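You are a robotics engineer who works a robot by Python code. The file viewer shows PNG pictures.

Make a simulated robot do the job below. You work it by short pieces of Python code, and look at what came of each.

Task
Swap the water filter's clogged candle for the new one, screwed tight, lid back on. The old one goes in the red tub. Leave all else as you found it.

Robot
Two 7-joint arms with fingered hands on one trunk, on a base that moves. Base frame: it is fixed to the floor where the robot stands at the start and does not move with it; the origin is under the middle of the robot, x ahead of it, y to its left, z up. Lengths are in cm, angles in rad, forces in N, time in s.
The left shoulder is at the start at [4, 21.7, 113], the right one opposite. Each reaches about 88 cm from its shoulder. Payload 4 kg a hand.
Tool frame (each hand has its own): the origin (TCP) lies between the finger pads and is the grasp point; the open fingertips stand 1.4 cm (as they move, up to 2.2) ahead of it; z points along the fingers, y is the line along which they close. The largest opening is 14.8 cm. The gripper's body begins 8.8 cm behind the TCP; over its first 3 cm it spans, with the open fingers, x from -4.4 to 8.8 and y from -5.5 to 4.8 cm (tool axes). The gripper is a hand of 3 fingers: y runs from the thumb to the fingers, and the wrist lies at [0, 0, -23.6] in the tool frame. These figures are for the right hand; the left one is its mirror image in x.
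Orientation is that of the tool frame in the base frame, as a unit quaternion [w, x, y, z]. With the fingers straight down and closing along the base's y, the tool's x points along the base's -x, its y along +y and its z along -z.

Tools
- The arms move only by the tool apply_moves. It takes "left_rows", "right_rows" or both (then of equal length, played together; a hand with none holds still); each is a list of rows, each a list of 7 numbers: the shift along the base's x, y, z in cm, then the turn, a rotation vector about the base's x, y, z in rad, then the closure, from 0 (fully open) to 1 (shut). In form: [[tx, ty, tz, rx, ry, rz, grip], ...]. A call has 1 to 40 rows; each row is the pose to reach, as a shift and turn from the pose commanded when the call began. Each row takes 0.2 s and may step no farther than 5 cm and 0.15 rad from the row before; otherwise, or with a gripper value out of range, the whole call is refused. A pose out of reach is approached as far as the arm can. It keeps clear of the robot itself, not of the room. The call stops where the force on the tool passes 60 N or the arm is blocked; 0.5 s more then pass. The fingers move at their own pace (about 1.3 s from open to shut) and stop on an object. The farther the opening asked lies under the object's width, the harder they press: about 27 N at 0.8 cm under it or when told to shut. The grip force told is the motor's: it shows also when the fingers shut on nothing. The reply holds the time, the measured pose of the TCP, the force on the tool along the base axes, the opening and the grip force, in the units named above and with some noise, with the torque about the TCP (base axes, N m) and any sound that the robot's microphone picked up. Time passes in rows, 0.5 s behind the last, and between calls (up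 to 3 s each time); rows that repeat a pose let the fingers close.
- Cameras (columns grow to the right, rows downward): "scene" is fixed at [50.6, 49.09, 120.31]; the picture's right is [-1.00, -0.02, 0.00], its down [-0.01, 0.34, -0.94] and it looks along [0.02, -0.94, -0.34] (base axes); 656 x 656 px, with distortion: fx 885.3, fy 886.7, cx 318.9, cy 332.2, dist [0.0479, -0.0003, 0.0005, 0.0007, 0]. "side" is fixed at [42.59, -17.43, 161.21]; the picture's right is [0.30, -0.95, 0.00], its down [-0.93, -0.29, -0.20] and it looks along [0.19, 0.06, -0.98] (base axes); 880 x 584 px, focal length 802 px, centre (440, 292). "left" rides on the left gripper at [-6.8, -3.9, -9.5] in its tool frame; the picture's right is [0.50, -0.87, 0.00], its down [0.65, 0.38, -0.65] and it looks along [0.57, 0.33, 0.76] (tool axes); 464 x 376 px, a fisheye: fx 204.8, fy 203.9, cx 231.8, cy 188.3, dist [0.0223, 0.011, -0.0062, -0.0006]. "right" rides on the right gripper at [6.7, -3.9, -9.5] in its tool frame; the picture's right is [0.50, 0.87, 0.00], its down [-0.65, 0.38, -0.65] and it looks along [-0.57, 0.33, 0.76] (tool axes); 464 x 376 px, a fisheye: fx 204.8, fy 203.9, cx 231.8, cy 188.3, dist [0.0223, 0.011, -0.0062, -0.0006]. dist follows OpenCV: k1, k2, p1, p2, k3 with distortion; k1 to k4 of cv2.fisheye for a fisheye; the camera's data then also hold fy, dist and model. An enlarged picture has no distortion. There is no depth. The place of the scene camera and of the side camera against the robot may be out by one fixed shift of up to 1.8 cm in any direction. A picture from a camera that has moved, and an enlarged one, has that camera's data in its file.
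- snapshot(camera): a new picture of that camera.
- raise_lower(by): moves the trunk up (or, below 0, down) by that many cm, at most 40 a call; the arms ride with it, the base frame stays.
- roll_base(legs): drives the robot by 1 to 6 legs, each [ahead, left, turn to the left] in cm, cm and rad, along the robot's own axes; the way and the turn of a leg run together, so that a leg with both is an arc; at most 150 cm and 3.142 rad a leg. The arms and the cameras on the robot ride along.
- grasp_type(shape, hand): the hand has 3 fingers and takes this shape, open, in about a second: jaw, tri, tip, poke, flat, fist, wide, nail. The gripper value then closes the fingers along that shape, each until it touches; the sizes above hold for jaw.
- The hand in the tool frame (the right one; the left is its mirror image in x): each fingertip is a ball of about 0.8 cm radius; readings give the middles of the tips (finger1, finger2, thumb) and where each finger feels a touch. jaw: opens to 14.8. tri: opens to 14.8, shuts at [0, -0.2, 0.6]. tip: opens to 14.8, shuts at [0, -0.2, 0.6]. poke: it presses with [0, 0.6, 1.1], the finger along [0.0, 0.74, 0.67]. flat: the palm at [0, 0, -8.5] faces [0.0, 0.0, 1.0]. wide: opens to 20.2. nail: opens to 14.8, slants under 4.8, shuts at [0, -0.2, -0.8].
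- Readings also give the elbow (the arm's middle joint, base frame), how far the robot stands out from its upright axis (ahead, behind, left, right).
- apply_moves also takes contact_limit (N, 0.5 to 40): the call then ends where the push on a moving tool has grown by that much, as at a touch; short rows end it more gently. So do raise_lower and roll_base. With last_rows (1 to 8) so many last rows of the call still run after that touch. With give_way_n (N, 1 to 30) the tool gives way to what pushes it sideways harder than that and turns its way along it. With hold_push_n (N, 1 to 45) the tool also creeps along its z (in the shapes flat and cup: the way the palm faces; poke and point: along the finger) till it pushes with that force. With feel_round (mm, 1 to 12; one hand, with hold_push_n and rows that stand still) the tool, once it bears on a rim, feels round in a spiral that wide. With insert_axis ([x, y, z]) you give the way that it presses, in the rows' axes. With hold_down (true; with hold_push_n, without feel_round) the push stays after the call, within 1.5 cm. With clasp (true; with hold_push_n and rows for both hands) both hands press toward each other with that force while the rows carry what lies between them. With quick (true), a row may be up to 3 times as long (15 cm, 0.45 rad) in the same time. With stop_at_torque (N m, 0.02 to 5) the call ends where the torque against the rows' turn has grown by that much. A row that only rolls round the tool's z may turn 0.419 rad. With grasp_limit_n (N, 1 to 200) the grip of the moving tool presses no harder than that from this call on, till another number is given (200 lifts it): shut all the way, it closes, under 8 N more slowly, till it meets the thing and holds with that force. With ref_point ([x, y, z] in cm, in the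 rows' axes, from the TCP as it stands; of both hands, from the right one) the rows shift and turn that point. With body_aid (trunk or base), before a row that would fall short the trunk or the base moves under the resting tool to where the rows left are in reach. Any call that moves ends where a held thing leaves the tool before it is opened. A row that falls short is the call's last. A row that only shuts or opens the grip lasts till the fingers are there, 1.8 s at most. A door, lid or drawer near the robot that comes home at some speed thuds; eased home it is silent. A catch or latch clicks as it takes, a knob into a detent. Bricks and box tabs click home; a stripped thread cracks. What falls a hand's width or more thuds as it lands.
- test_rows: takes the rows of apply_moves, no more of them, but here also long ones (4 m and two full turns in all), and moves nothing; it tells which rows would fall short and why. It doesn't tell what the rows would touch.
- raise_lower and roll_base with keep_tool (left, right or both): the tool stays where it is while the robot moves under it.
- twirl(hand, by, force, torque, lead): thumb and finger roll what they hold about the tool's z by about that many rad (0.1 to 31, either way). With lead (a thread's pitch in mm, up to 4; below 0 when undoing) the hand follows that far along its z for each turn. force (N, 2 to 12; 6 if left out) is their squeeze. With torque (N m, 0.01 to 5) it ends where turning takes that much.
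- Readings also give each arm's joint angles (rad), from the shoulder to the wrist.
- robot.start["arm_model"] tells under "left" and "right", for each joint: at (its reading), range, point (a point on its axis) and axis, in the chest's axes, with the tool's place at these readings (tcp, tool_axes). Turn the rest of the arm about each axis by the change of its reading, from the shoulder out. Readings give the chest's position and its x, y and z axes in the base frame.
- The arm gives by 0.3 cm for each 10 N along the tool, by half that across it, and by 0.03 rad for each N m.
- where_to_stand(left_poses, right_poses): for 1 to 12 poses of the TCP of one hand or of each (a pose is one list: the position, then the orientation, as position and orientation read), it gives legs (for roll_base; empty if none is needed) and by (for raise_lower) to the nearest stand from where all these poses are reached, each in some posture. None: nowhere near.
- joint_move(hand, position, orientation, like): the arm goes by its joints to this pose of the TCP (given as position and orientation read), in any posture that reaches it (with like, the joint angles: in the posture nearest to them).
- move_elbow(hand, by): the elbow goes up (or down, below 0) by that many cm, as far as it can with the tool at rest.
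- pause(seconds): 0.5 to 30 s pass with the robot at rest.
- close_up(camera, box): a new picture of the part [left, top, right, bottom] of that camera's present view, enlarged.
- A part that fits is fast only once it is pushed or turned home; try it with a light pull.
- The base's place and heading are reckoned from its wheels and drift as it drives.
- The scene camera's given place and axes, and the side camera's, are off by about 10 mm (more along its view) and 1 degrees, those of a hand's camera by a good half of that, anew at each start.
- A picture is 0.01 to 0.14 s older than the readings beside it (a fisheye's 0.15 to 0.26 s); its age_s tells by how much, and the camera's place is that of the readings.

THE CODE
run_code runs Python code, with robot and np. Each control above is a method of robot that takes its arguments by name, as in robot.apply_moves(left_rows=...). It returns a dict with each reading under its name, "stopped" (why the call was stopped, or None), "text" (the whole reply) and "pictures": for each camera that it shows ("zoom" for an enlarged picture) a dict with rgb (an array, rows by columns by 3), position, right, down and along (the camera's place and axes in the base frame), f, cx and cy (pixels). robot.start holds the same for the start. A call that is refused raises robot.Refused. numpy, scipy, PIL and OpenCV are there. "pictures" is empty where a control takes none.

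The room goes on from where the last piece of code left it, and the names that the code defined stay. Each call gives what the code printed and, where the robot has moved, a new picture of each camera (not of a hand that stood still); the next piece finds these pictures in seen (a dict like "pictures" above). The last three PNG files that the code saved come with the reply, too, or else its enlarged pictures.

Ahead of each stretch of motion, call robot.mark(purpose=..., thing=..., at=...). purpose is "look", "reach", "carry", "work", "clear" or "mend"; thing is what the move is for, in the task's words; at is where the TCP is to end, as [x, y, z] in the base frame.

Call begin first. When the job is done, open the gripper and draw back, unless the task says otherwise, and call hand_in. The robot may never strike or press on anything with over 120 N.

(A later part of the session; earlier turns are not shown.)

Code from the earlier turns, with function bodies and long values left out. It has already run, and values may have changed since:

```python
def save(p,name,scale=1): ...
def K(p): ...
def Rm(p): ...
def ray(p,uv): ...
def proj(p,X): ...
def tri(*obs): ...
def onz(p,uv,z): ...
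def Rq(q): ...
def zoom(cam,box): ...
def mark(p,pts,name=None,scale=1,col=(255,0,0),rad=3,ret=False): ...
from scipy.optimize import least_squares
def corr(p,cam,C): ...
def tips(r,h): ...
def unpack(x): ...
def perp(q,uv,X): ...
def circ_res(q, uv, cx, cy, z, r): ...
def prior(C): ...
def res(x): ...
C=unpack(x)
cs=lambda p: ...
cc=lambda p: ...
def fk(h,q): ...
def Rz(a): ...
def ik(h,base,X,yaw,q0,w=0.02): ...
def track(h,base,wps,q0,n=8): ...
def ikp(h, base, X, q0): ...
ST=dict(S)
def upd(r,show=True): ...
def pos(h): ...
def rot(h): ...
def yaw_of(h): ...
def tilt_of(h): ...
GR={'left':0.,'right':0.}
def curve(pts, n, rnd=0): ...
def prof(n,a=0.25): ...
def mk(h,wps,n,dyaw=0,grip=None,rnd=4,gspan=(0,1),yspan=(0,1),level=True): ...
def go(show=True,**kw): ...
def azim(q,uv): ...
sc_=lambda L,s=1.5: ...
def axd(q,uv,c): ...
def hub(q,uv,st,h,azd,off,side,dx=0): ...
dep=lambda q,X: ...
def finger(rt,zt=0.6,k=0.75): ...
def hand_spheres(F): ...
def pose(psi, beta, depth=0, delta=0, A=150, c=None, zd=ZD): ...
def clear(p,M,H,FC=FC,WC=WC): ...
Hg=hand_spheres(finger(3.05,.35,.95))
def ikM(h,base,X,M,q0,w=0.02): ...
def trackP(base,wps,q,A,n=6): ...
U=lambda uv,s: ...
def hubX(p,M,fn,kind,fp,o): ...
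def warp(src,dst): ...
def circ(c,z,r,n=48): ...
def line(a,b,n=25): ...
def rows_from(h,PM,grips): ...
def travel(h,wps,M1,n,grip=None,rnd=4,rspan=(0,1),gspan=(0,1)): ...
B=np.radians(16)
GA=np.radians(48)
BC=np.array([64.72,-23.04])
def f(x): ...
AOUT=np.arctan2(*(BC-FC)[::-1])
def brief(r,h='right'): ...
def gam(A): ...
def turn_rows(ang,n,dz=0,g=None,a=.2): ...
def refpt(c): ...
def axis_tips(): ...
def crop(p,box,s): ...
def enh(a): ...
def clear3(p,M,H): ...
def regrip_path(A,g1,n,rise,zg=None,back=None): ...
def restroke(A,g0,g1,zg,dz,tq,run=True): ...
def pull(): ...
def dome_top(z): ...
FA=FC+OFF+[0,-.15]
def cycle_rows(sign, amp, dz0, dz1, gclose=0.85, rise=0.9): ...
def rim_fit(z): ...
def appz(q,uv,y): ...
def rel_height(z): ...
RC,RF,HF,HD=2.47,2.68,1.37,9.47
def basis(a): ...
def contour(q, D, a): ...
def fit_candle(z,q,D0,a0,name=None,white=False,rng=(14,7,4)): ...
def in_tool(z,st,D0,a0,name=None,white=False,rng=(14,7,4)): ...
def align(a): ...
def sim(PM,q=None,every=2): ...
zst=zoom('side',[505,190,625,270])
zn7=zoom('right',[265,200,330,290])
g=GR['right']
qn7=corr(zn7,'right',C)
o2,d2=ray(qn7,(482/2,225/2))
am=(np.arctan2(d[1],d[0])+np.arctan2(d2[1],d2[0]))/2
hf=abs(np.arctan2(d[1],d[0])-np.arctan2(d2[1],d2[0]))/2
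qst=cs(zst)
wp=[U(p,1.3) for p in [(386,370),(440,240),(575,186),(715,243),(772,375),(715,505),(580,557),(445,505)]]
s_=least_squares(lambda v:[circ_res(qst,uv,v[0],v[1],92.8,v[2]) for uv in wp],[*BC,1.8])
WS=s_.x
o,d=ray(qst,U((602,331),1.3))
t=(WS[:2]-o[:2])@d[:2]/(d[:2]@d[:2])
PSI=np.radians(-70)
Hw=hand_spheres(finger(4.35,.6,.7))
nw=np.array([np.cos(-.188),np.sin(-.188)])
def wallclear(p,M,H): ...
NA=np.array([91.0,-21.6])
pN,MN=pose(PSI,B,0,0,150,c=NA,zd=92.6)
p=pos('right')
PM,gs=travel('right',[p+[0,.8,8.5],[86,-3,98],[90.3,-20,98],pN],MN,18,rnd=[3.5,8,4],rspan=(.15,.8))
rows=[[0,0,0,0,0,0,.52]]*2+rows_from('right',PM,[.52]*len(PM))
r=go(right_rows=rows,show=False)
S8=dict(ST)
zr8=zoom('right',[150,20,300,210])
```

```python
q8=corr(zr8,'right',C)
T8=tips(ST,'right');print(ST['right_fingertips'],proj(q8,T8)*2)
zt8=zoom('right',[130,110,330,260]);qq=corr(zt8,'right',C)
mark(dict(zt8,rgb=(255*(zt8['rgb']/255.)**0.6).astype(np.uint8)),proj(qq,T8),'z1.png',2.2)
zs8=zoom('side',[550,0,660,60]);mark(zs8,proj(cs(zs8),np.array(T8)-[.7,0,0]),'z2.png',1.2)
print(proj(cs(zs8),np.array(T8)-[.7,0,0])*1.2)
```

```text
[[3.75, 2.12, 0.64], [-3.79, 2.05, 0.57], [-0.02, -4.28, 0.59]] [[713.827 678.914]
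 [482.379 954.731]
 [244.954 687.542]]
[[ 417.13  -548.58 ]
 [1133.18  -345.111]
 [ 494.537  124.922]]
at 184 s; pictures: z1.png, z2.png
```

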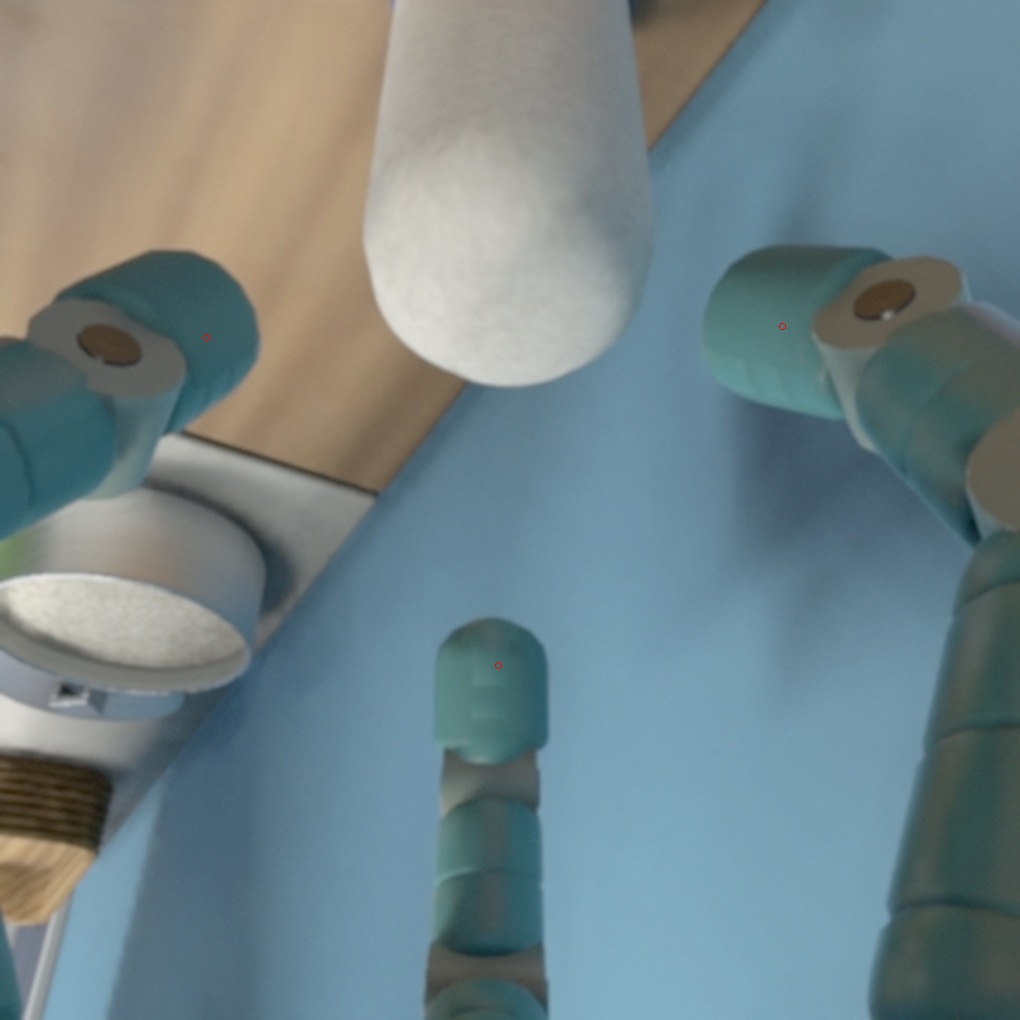

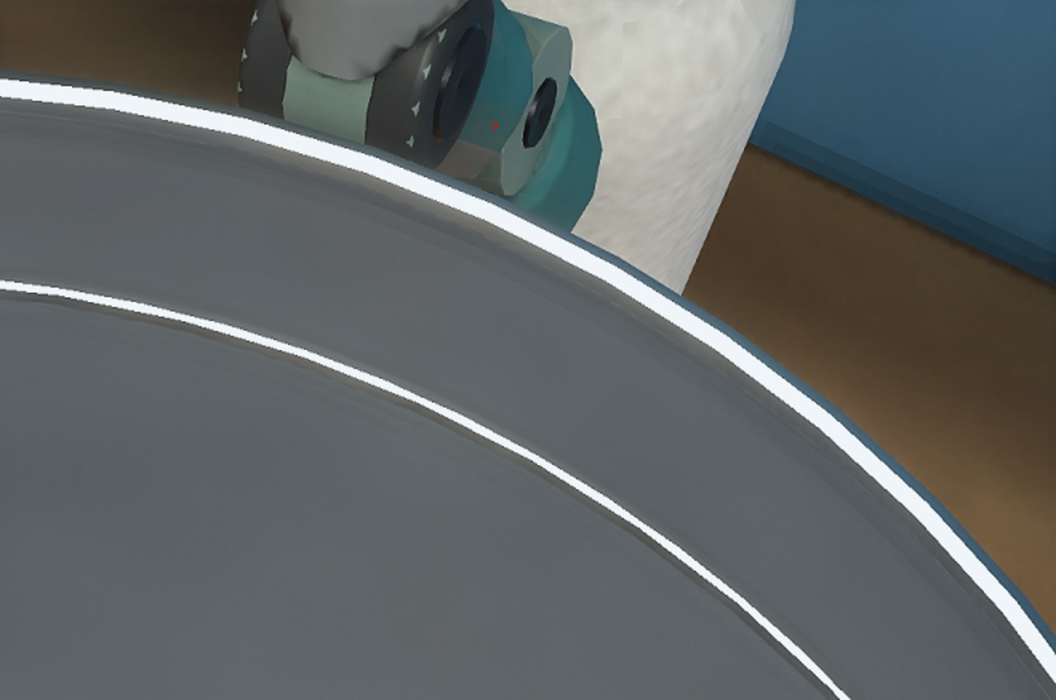

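```python
NA=np.array([91.33,-21.45]);pN,MN=pose(PSI,B,0,0,150,c=NA,zd=87.57)
PM,gs=travel('right',[pN+[0,0,3],pN],MN,8,grip=0.57,rnd=1.5,gspan=(.3,1))
print([wallclear(p_,M,hand_spheres(finger(.8+7.4*(1-g),.6,.7))) for (p_,M),g in zip(PM,gs)])
robot.mark(purpose='reach',thing='the new candle',at=[float(v) for v in pN])
r=go(right_rows=rows_from('right',PM,gs),contact_limit=5,show=False);brief(r)
S9=dict(ST);zr9=zoom('right',[150,40,300,230])
D9,a9=in_tool(zr9,S9,[91.3,-21.8,87.5],[0,0,1],'z1.png',white=True,rng=(14,7,4,3))
if r['stopped'] is None:
    r=go(right_rows=[[0,0,0,0,0,0,g_] for g_ in(.64,.70,.85,.85)],grasp_limit_n=22,show=False);brief(r);print(ST['right_fingertips'],ST.get('right_touch'))
    S10=dict(ST);zr10=zoom('right',[150,40,300,230])
    D10,a10=in_tool(zr10,S10,D9,a9,'z2.png',white=True,rng=(14,7,4,3))
```

```text
[1.7, 1.6, 1.5, 1.5, 1.5, 1.5, 1.5, 1.5]
right 8 rows, max step 0.76 cm 0.001 rad
stop None | pos [ 91.23 -21.43  87.89] F [-0.6, -0.3, -0.6] None T [0.03, -0.01, 0.02] w 6.43 g 0.0 q [ 1.51  0.97 -1.91  1.1  -2.15  1.56 -2.64] el [67.13, -30.1, 120.35]
code47:14: RuntimeWarning: invalid value encountered in sqrt
  e=v*c+sg*w*np.sqrt(1-c*c)
dome [ 91.018 -21.405  87.584] tilt deg [-0.295  1.234] foot [ 91.067 -21.609  78.117] err 0.42 57
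stop None | pos [ 91.22 -21.42  87.84] F [-0.5, -0.9, -0.1] [-0.11, 0.15, 0.15] T [0.03, 0.02, 0.0] w 4.94 g 22.2 q [ 1.51  0.98 -1.91  1.1  -2.15  1.56 -2.64] el [67.13, -30.1, 120.35]
[[2.59, 1.54, 0.44], [-2.5, 1.42, 0.41], [-0.01, -3.1, 0.55]] [[2.28, 1.22, 0.48], [-2.1, 1.08, 0.46], [0.09, -2.66, 0.48]]
dome [ 91.023 -21.376  87.813] tilt deg [-0.297  1.319] foot [ 91.072 -21.594  78.346] err 0.42 57
at 188 s; pictures: scene, right, side, z1.png, z2.png
```

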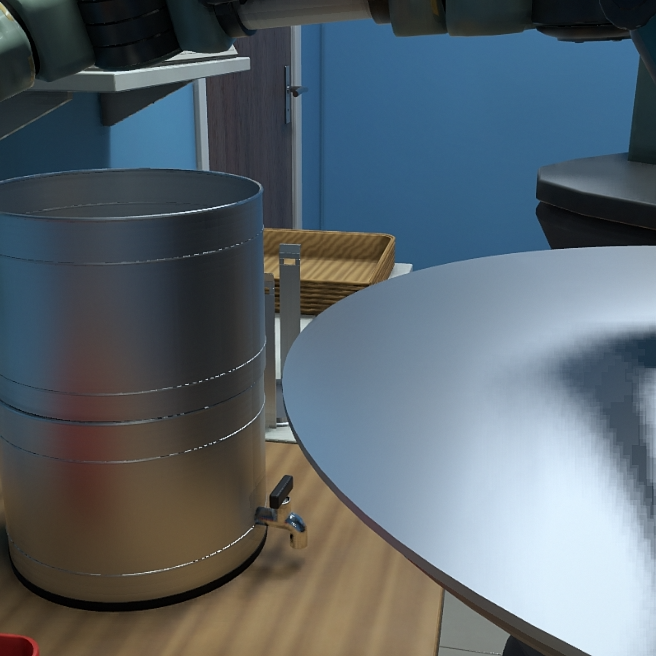

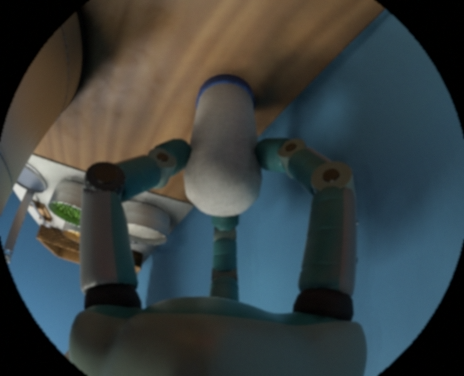

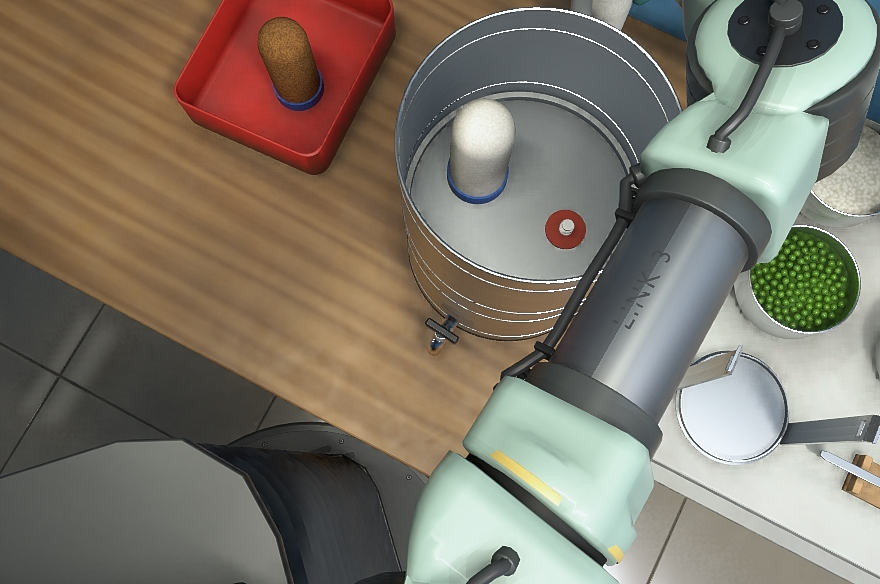

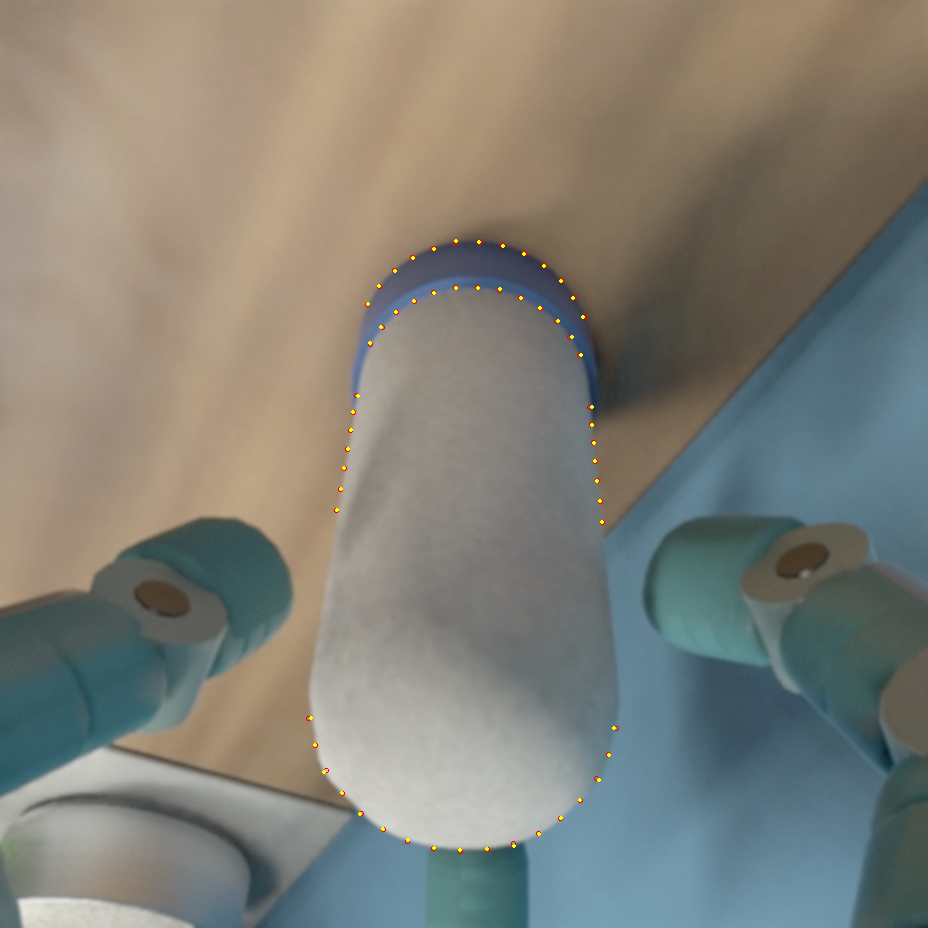

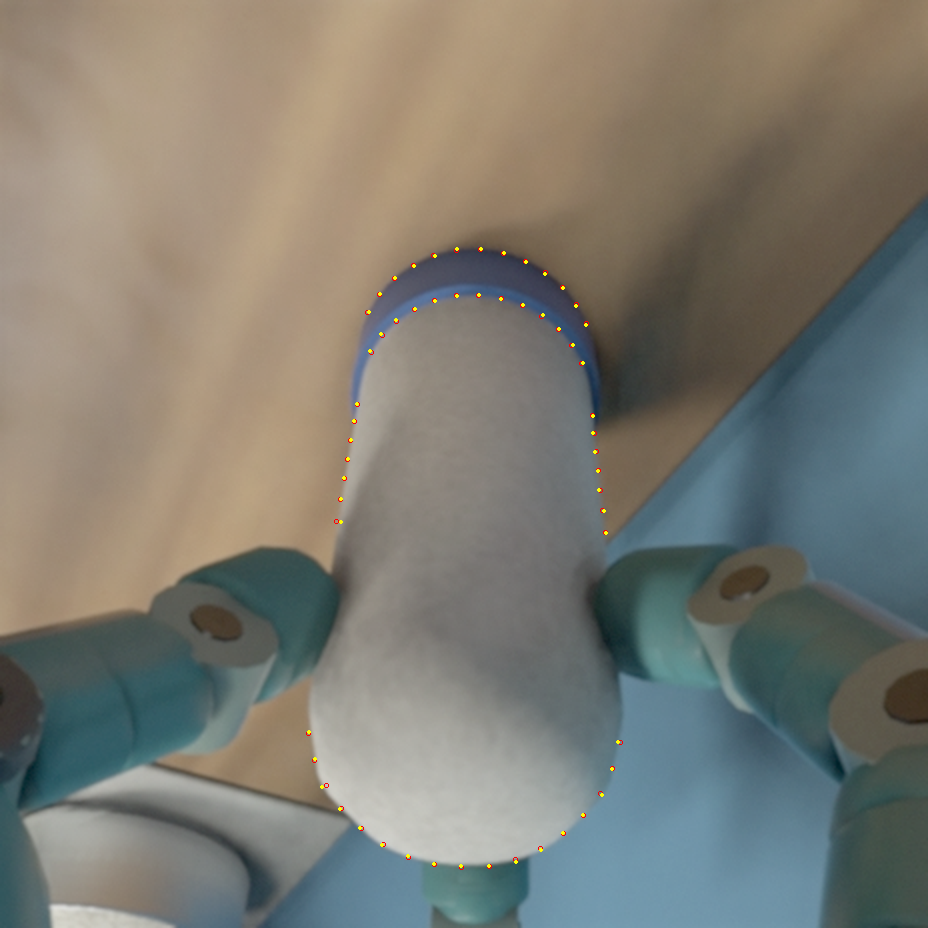

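```python
SA=np.array([65.28,-23.13])
pI,MI=pose(AOUT+GA,B,0,0,150,c=SA,zd=107.2)
X,u=curve([pos('right'),[90.4,-21.4,93],[87.5,-21.6,119.5],[pI[0],pI[1],119.5],pI],24,[2,5,4])
psi=np.interp(u,[0,.08,.35,.7,.95,1],np.radians([290,290,275,280,300.7,300.7]));psi[-1]=AOUT+GA+2*np.pi
bet=np.interp(u,[0,.08,.35,.7,.95,1],np.radians([16,16,13,12,16,16]))
PM=[(x,pose(a,b,0,0,150)[1]) for x,a,b in zip(X,psi,bet)]
q=sim(PM)
a_t=rot('right').inv().apply([0,0,1]);D_t=rot('right').inv().apply(np.array([91.15,-21.4,87.6])-pos('right'))
for p_,M in PM:
    F=p_+M@D_t-M@a_t*9.47;d=np.linalg.norm(F[:2]-FA);print(np.round(F,1),'rim',round(np.hypot(max(0,abs(d-10.35)-2.8),max(0,F[2]-106.8)),1),'wall',wallclear(p_,M,Hg),end=' | ')
rows=rows_from('right',PM,[GR['right']]*len(PM));print(robot.test_rows(right_rows=rows)['text'])
```

```text
0 [ 91. -21.  88.] err 0.0 [ 1.5   0.96 -1.91  1.07 -2.14  1.56 -2.65] elbow [ 67. -30. 120.]
2 [ 91. -21.  91.] err 0.0 [ 1.58  0.99 -1.93  1.14 -2.17  1.64 -2.66] elbow [ 67. -31. 122.]
4 [ 90. -21.  97.] err 0.0 [ 1.72  1.02 -1.96  1.2  -2.19  1.78 -2.68] elbow [ 66. -32. 125.]
6 [ 89. -21. 103.] err 0.0 [ 1.87  1.02 -2.    1.2  -2.21  1.96 -2.7 ] elbow [ 66. -32. 128.]
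8 [ 89. -22. 110.] err 0.0 [ 2.02  1.   -2.05  1.16 -2.23  2.13 -2.75] elbow [ 65. -32. 131.]
10 [ 88. -22. 116.] err 0.0 [ 2.18  0.96 -2.13  1.13 -2.25  2.26 -2.89] elbow [ 64. -32. 135.]
12 [ 83. -22. 119.] err 0.0 [ 2.36  1.02 -2.19  1.34 -2.3   2.4  -2.87] elbow [ 62. -35. 137.]
14 [ 77. -22. 120.] err 0.0 [ 2.5   1.14 -2.21  1.66 -2.33  2.51 -2.77] elbow [ 60. -39. 136.]
16 [ 70. -23. 120.] err 0.0 [ 2.64  1.22 -2.24  1.93 -2.35  2.62 -2.75] elbow [ 58. -42. 135.]
18 [ 65. -23. 117.] err 0.0 [ 2.67  1.31 -2.22  2.2  -2.34  2.64 -2.7 ] elbow [ 57. -44. 133.]
20 [ 65. -23. 111.] err 0.0 [ 2.54  1.37 -2.22  2.32 -2.36  2.47 -2.63] elbow [ 57. -45. 130.]
22 [ 65. -23. 108.] err 0.0 [ 2.45  1.4  -2.23  2.36 -2.37  2.37 -2.55] elbow [ 58. -45. 128.]
23 [ 65. -23. 108.] err 0.0 [ 2.44  1.4  -2.23  2.36 -2.37  2.35 -2.54] elbow [ 58. -45. 128.]
[ 91.1 -21.4  78.5] rim 11.4 wall 1.8 | [ 90.9 -21.4  79.8] rim 11.2 wall 2.0 | [ 90.6 -21.4  81.7] rim 10.9 wall 2.3 | [ 90.2 -21.4  84.2] rim 10.6 wall 2.5 | [ 89.9 -21.3  87.1] rim 10.2 wall 2.6 | [ 89.5 -21.2  90.3] rim 9.8 wall 2.7 | [ 89.2 -21.2  93.5] rim 9.5 wall 2.7 | [ 88.8 -21.1  96.7] rim 9.1 wall 2.8 | [ 88.5 -21.   99.9] rim 8.8 wall 2.9 | [ 88.1 -21.  103. ] rim 8.4 wall 3.3 | [ 87.7 -21.  106.2] rim 7.9 wall 3.8 | [ 85.9 -21.1 108.8] rim 6.6 wall 5.5 | [ 82.9 -21.3 109.8] rim 4.4 wall 8.5 | [ 79.7 -21.5 109.8] rim 3.0 wall 11.6 | [ 76.5 -21.7 109.8] rim 3.0 wall 14.8 | [ 73.3 -21.8 109.8] rim 3.0 wall 18.0 | [ 70.1 -22.2 109.8] rim 4.1 wall 21.5 | [ 67.  -22.6 109.4] rim 4.6 wall 24.9 | [ 65.2 -22.8 107. ] rim 3.3 wall 26.7 | [ 65.1 -22.9 104. ] rim 3.1 wall 26.6 | [ 65.2 -23.  101.5] rim 3.1 wall 26.4 | [ 65.2 -23.1  99.5] rim 3.1 wall 26.4 | [ 65.2 -23.1  98.3] rim 3.1 wall 26.4 | [ 65.2 -23.1  97.9] rim 3.1 wall 26.4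 | right 24 rows, max step 3.20 cm 0.075 rad
every row is in reach
right fingertips at the last pose, as now bent (base frame): [[67.0, -20.6, 106.7], [66.7, -25.5, 108.0], [62.3, -23.2, 106.7]]
at 188 s; pictures: scene, side
```

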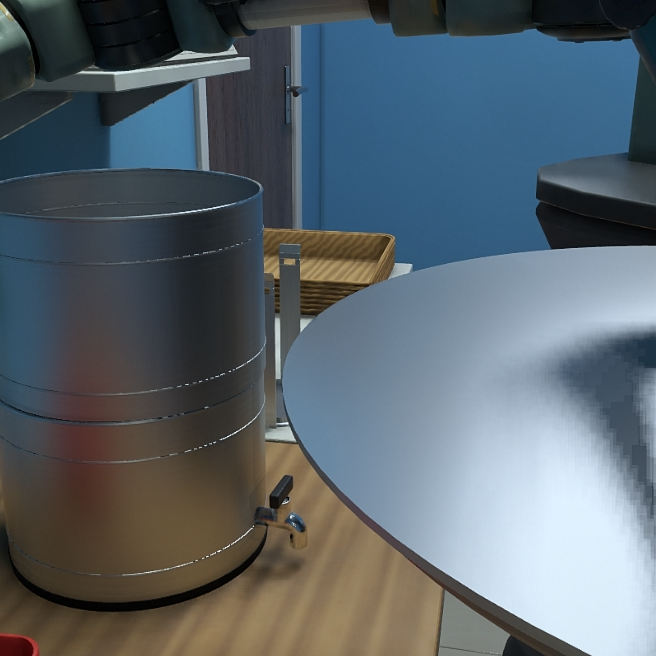

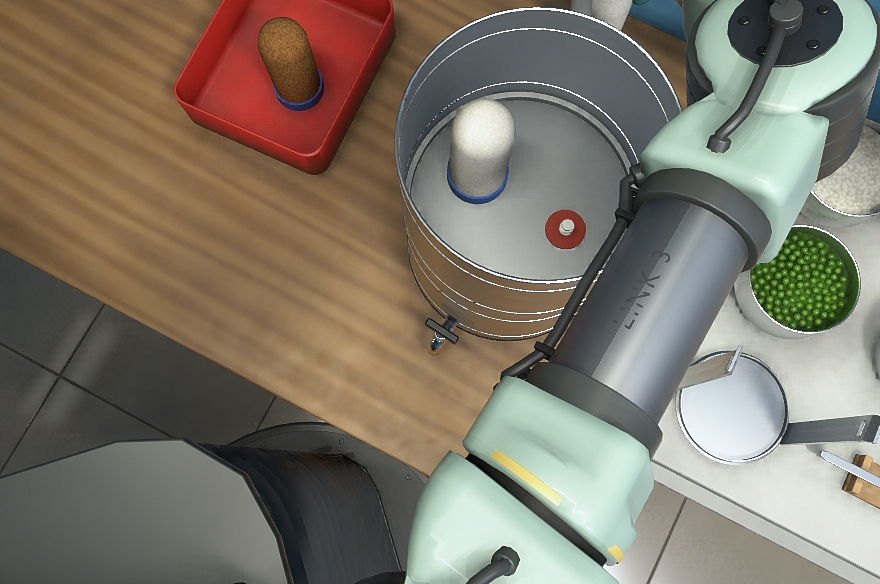

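```python
zs_empty=zoom('side',[430,85,640,265])
robot.mark(purpose='carry',thing='the new candle',at=[65.2,-23.0,103.6])
r=go(right_rows=rows,show=False);brief(r);print(ST['right_fingertips'])
S11=dict(ST);zr11=zoom('right',[150,40,300,230]);zw11=zoom('right',[200,50,256,110]);save((255*(zw11['rgb']/255.)**0.7).astype(np.uint8),'z2.png',2)
D11,a11=in_tool(zr11,S11,[65.1,-23.1,107.4],[0,.02,1],'z1.png',white=True,rng=(14,7,4,3))
zc11=zoom('scene',[70,100,240,240]);save((255*(zc11['rgb']/255.)**0.7).astype(np.uint8),'z3.png',1.3)
```

```text
stop None | pos [ 65.21 -23.16 107.52] F [-0.2, -0.5, -1.5] None T [-0.03, -0.01, 0.0] w 4.95 g 21.8 q [ 2.47  1.4  -2.25  2.38 -2.37  2.36 -2.52] el [57.71, -45.01, 128.25]
[[2.65, 1.34, 0.53], [-2.42, 1.28, 0.34], [0.01, -3.2, 0.46]]
dome [ 64.871 -23.172 107.435] tilt deg [-1.194  1.73 ] foot [ 65.068 -23.457  97.972] err 0.5 53
at 194 s; pictures: scene, right, side, z2.png, z1.png, z3.png
```

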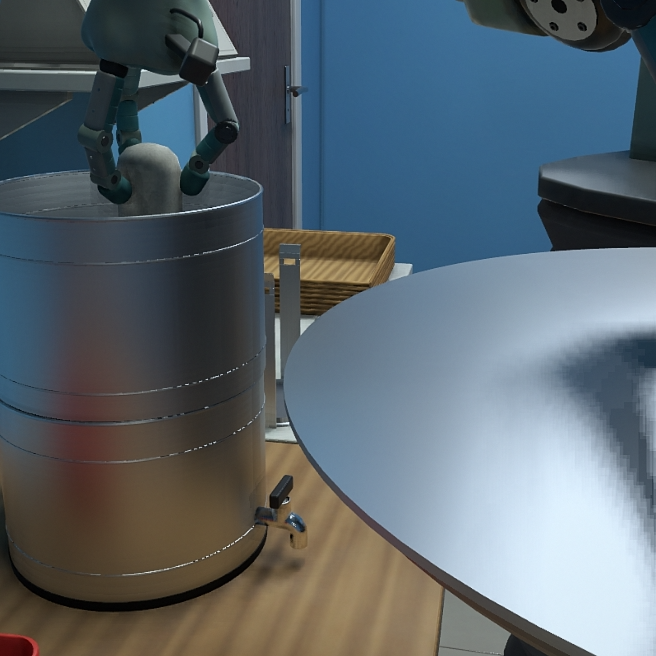

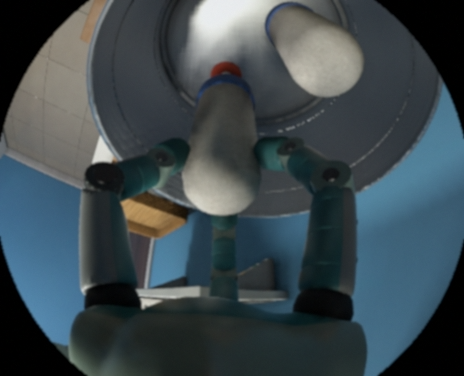

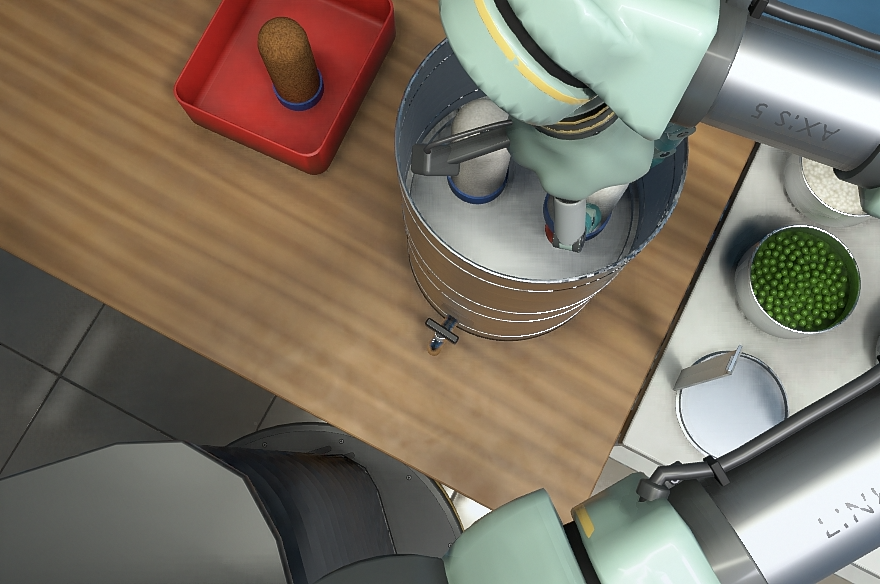

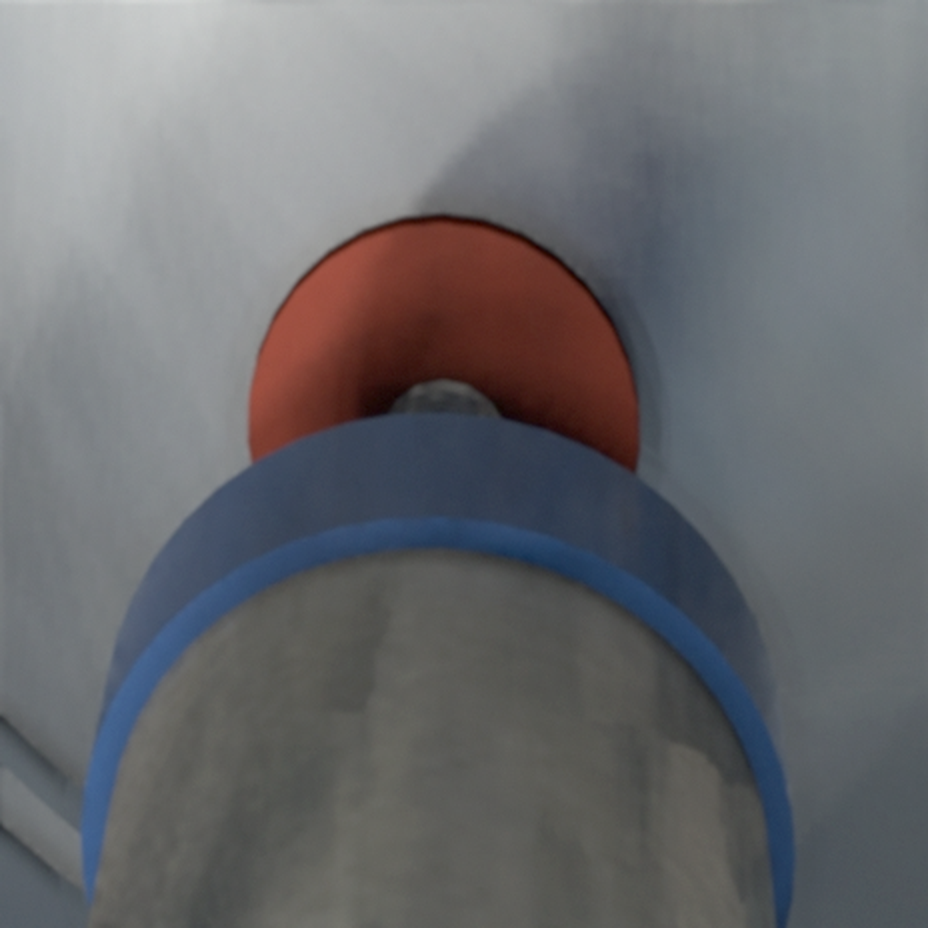

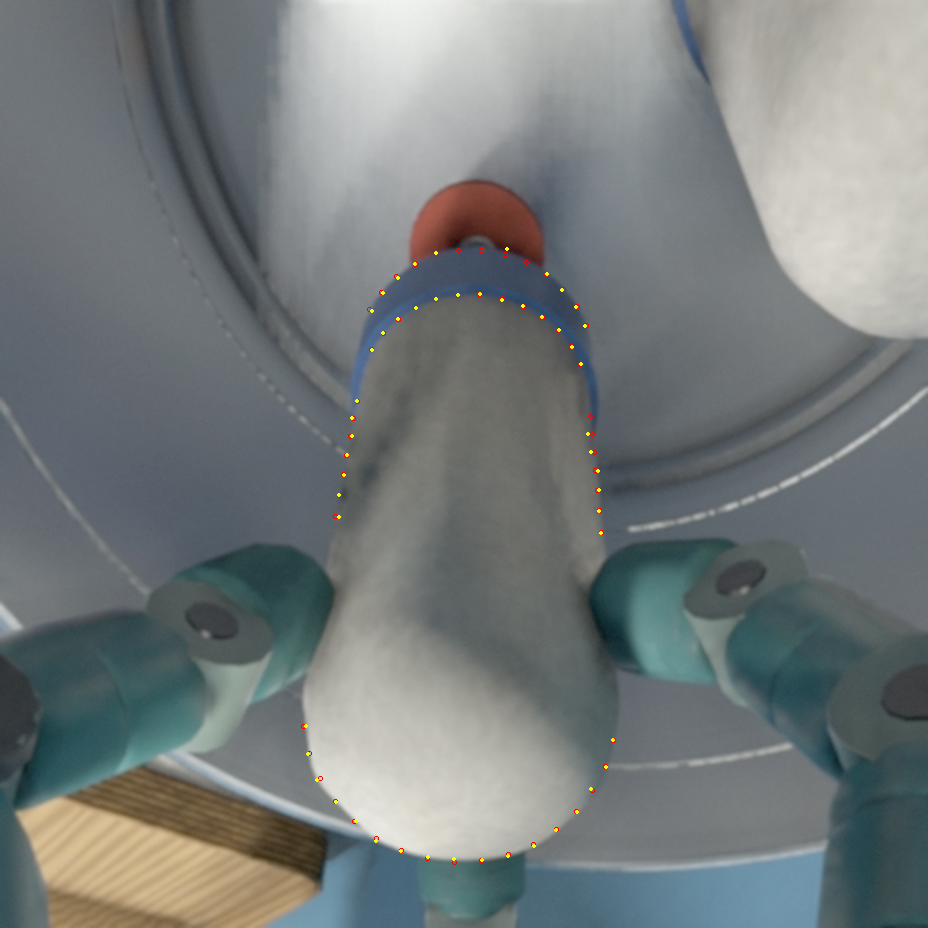

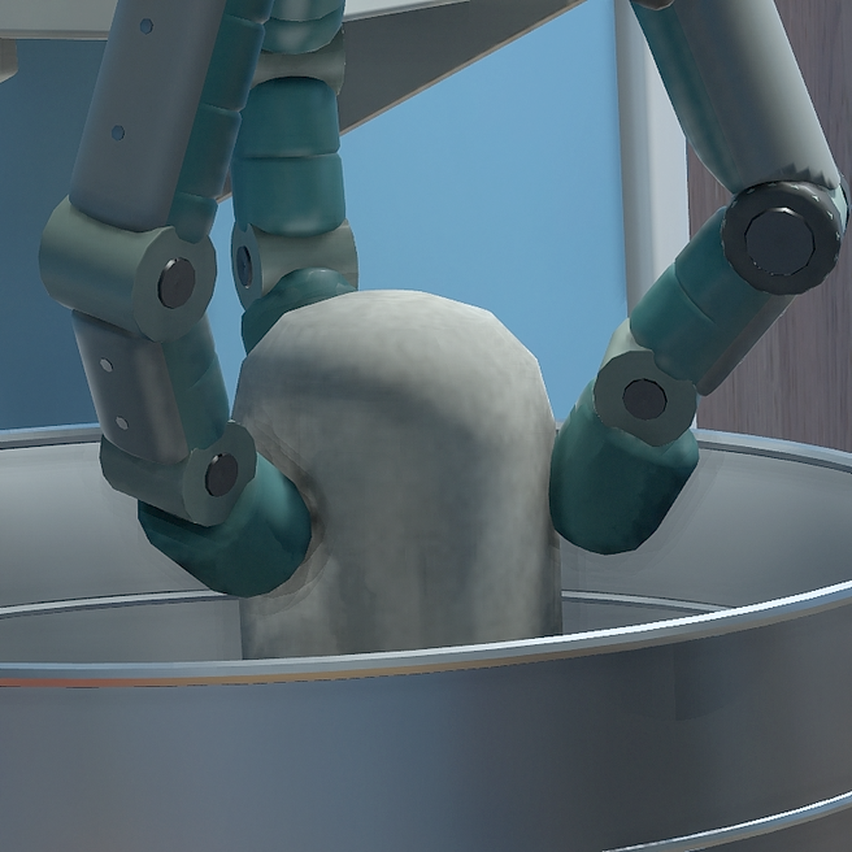

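```python
qw=corr(zw11,'right',C)
wp=[U(p,2) for p in [(249,430),(257,360),(290,293),(350,240),(440,218),(520,236),(590,290),(628,365),(639,440)]]
s_=least_squares(lambda v:[circ_res(qw,uv,v[0],v[1],v[2],WS[2]) for uv in wp],[65.2,-23.2,92.8]);print('washer free z',s_.x,np.round(s_.fun,2));Wf=s_.x
s_=least_squares(lambda v:[circ_res(qw,uv,v[0],v[1],92.9,v[2]) for uv in wp],[65.2,-23.2,1.8]);print('washer z 92.9',s_.x)
fb=[U(p,2) for p in [(125,622),(170,538),(250,463),(340,424),(440,412),(540,427),(635,473),(710,550),(755,625)]]
ft=[U(p,2) for p in [(100,860),(130,735),(200,635),(300,572),(430,548),(550,570),(660,635),(735,725),(770,820)]]
fo=[U(p,2) for p in [(83,830),(105,715),(190,603),(300,540),(430,517),(550,538),(670,605),(755,700),(793,820)]]
def ff(v): return [circ_res(qw,uv,v[0],v[1],v[2],RF) for uv in fb]+[circ_res(qw,uv,v[0]-.015,v[1]+.012,v[2]+HF,RC) for uv in ft]+[circ_res(qw,uv,v[0]-.015,v[1]+.012,v[2]+HF,RF) for uv in fo]
s_=least_squares(ff,[65.1,-23.4,98]);print('foot',s_.x,np.round(s_.fun,2))
s_=least_squares(lambda v:ff([v[0],v[1],97.9]),[65.1,-23.4]);print('foot z 97.9',s_.x)
zs11=zoom('side',[530,175,630,260]);save((255*(zs11['rgb']/255.)**0.8).astype(np.uint8),'z1.png',1.4)
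qc=cc(zc11);print([ (lambda o,d:(o+d*(-23.15-o[1])/d[1]))(*ray(qc,U(p,1.3))) for p in[(242,650),(563,625),(395,290)]])
```

```text
washer free z [ 64.985 -23.507  92.575] [ 0.   -0.   -0.    0.   -0.    0.    0.01 -0.01  0.  ]
washer z 92.9 [ 64.917 -23.367   1.748]
foot [ 65.063 -23.434  97.908] [-0.04 -0.01  0.02  0.02  0.02  0.03  0.02 -0.03 -0.03  0.06 -0.01 -0.
  0.01  0.01  0.   -0.01  0.    0.03 -0.03 -0.01 -0.01 -0.01  0.   -0.01
 -0.02 -0.   -0.01]
foot z 97.9 [ 65.065 -23.437]
[array([ 67.146, -23.15 , 103.975]), array([ 62.086, -23.15 , 104.393]), array([ 64.404, -23.15 , 109.547])]
at 194 s; pictures: z1.png
```

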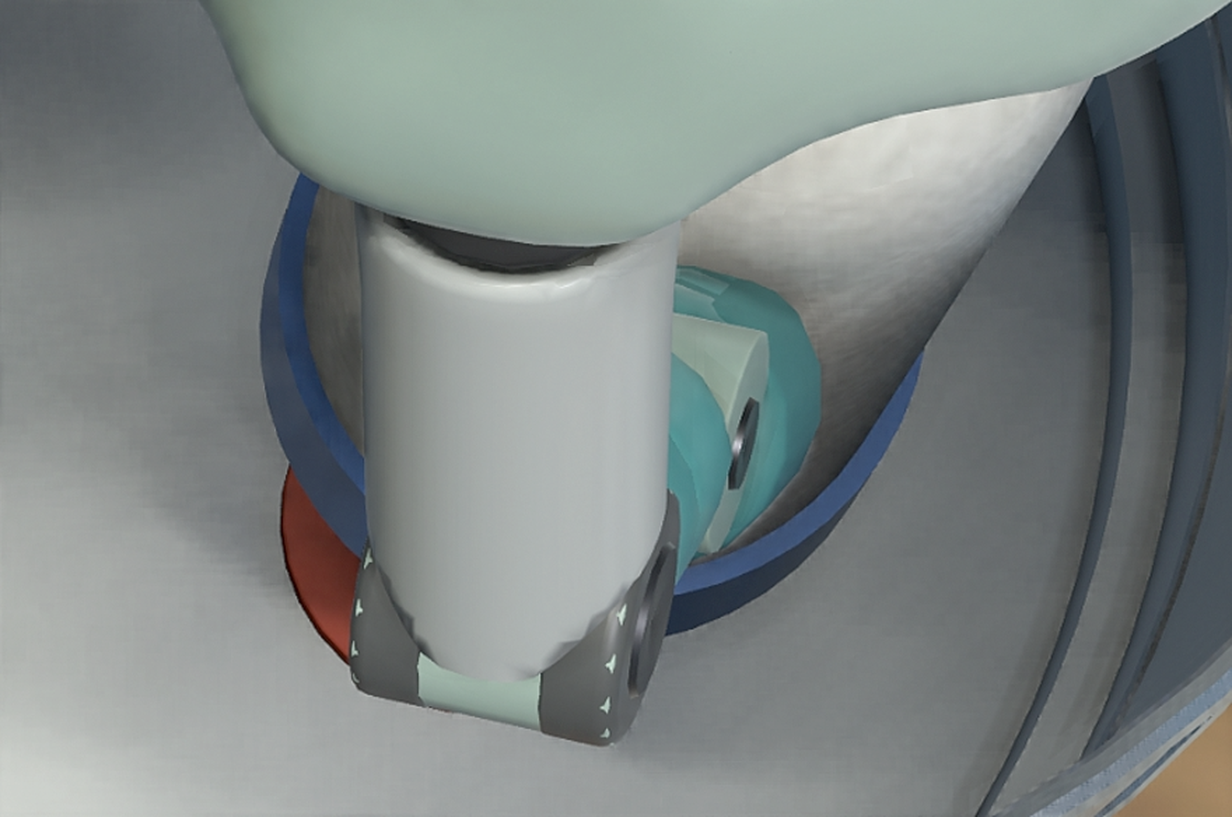

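```python
qs11=cs(zs11)
sb=[U(p,1.4) for p in [(261,340),(273,425),(308,500),(350,548),(690,629),(760,595),(825,535)]]
si=[U(p,1.4) for p in [(316,200),(303,290),(318,380),(358,448),(700,559),(780,531),(850,460),(900,385)]]
def ff(v): return [circ_res(qs11,uv,v[0],v[1],97.7,RF) for uv in sb]+[circ_res(qs11,uv,v[0]-.015,v[1]+.012,97.7+HF,RC) for uv in si]
s_=least_squares(ff,[64.6,-23.1]);print('side foot',s_.x,'washer',WS[:2],np.round(s_.fun,2))
d_side=WS[:2]-s_.x;d_hand=np.array([64.94,-23.42])-[65.06,-23.435];print(d_side,d_hand)
```

```text
side foot [ 64.711 -23.181] washer [ 64.526 -23.159] [-0.01  0.01  0.02  0.01 -0.   -0.   -0.02  0.01  0.01  0.03 -0.   -0.05
  0.02 -0.    0.09]
[-0.185  0.022] [-0.12   0.015]
at 194 s; pictures: none, as the robot has not moved
```

```python
g=GR['right'];rv=np.array([.008,.011,0]);rows=[]
for z,s in zip((.4,.9,1.4,1.9,2.4,2.8,3.1,3.35,3.55,3.7,3.85,4.0,4.15,4.3,4.45,4.6,4.75),(.2,.5,.8)+(1,)*14):
    rows.append([-.15*s,.02*s,-z,float(rv[0]*s),float(rv[1]*s),0,g])
z_before=pos('right')[2]
r=go(right_rows=rows,ref_point=[.05,-.1,-9.8],contact_limit=3.5,show=False);brief(r);print('sank',z_before-pos('right')[2])
S12=dict(ST);zr12=zoom('right',[150,40,300,230])
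D12,a12=in_tool(zr12,S12,D11-[0,0,4.1],a11,'z1.png',white=True,rng=(10,6,4,3))
zc12=zoom('scene',[100,150,280,260]);save((255*(zc12['rgb']/255.)**0.7).astype(np.uint8),'z3.png',1.3)
zs12=zoom('side',[520,190,620,275]);save((255*(zs12['rgb']/255.)**0.8).astype(np.uint8),'z2.png',1.4)
```

```text
stop stopped in row 17 (right hand): the force on the tool changed by as much as was asked; the commanded pose now lies on the row's line, as far along as the tool got | pos [ 65.17 -23.06 103.28] F [1.6, -2.6, -0.4] None T [-0.07, 0.08, 0.03] w 4.93 g 22.0 q [ 2.27  1.44 -2.18  2.4  -2.41  2.25 -2.44] el [57.79, -45.49, 126.04]
sank 4.239999999999995
dome [ 64.907 -23.316 103.047] tilt deg [-0.048  0.059] foot [ 64.915 -23.325  93.577] err 0.56 53
at 198 s; pictures: scene, right, side, z1.png, z3.png, z2.png
```

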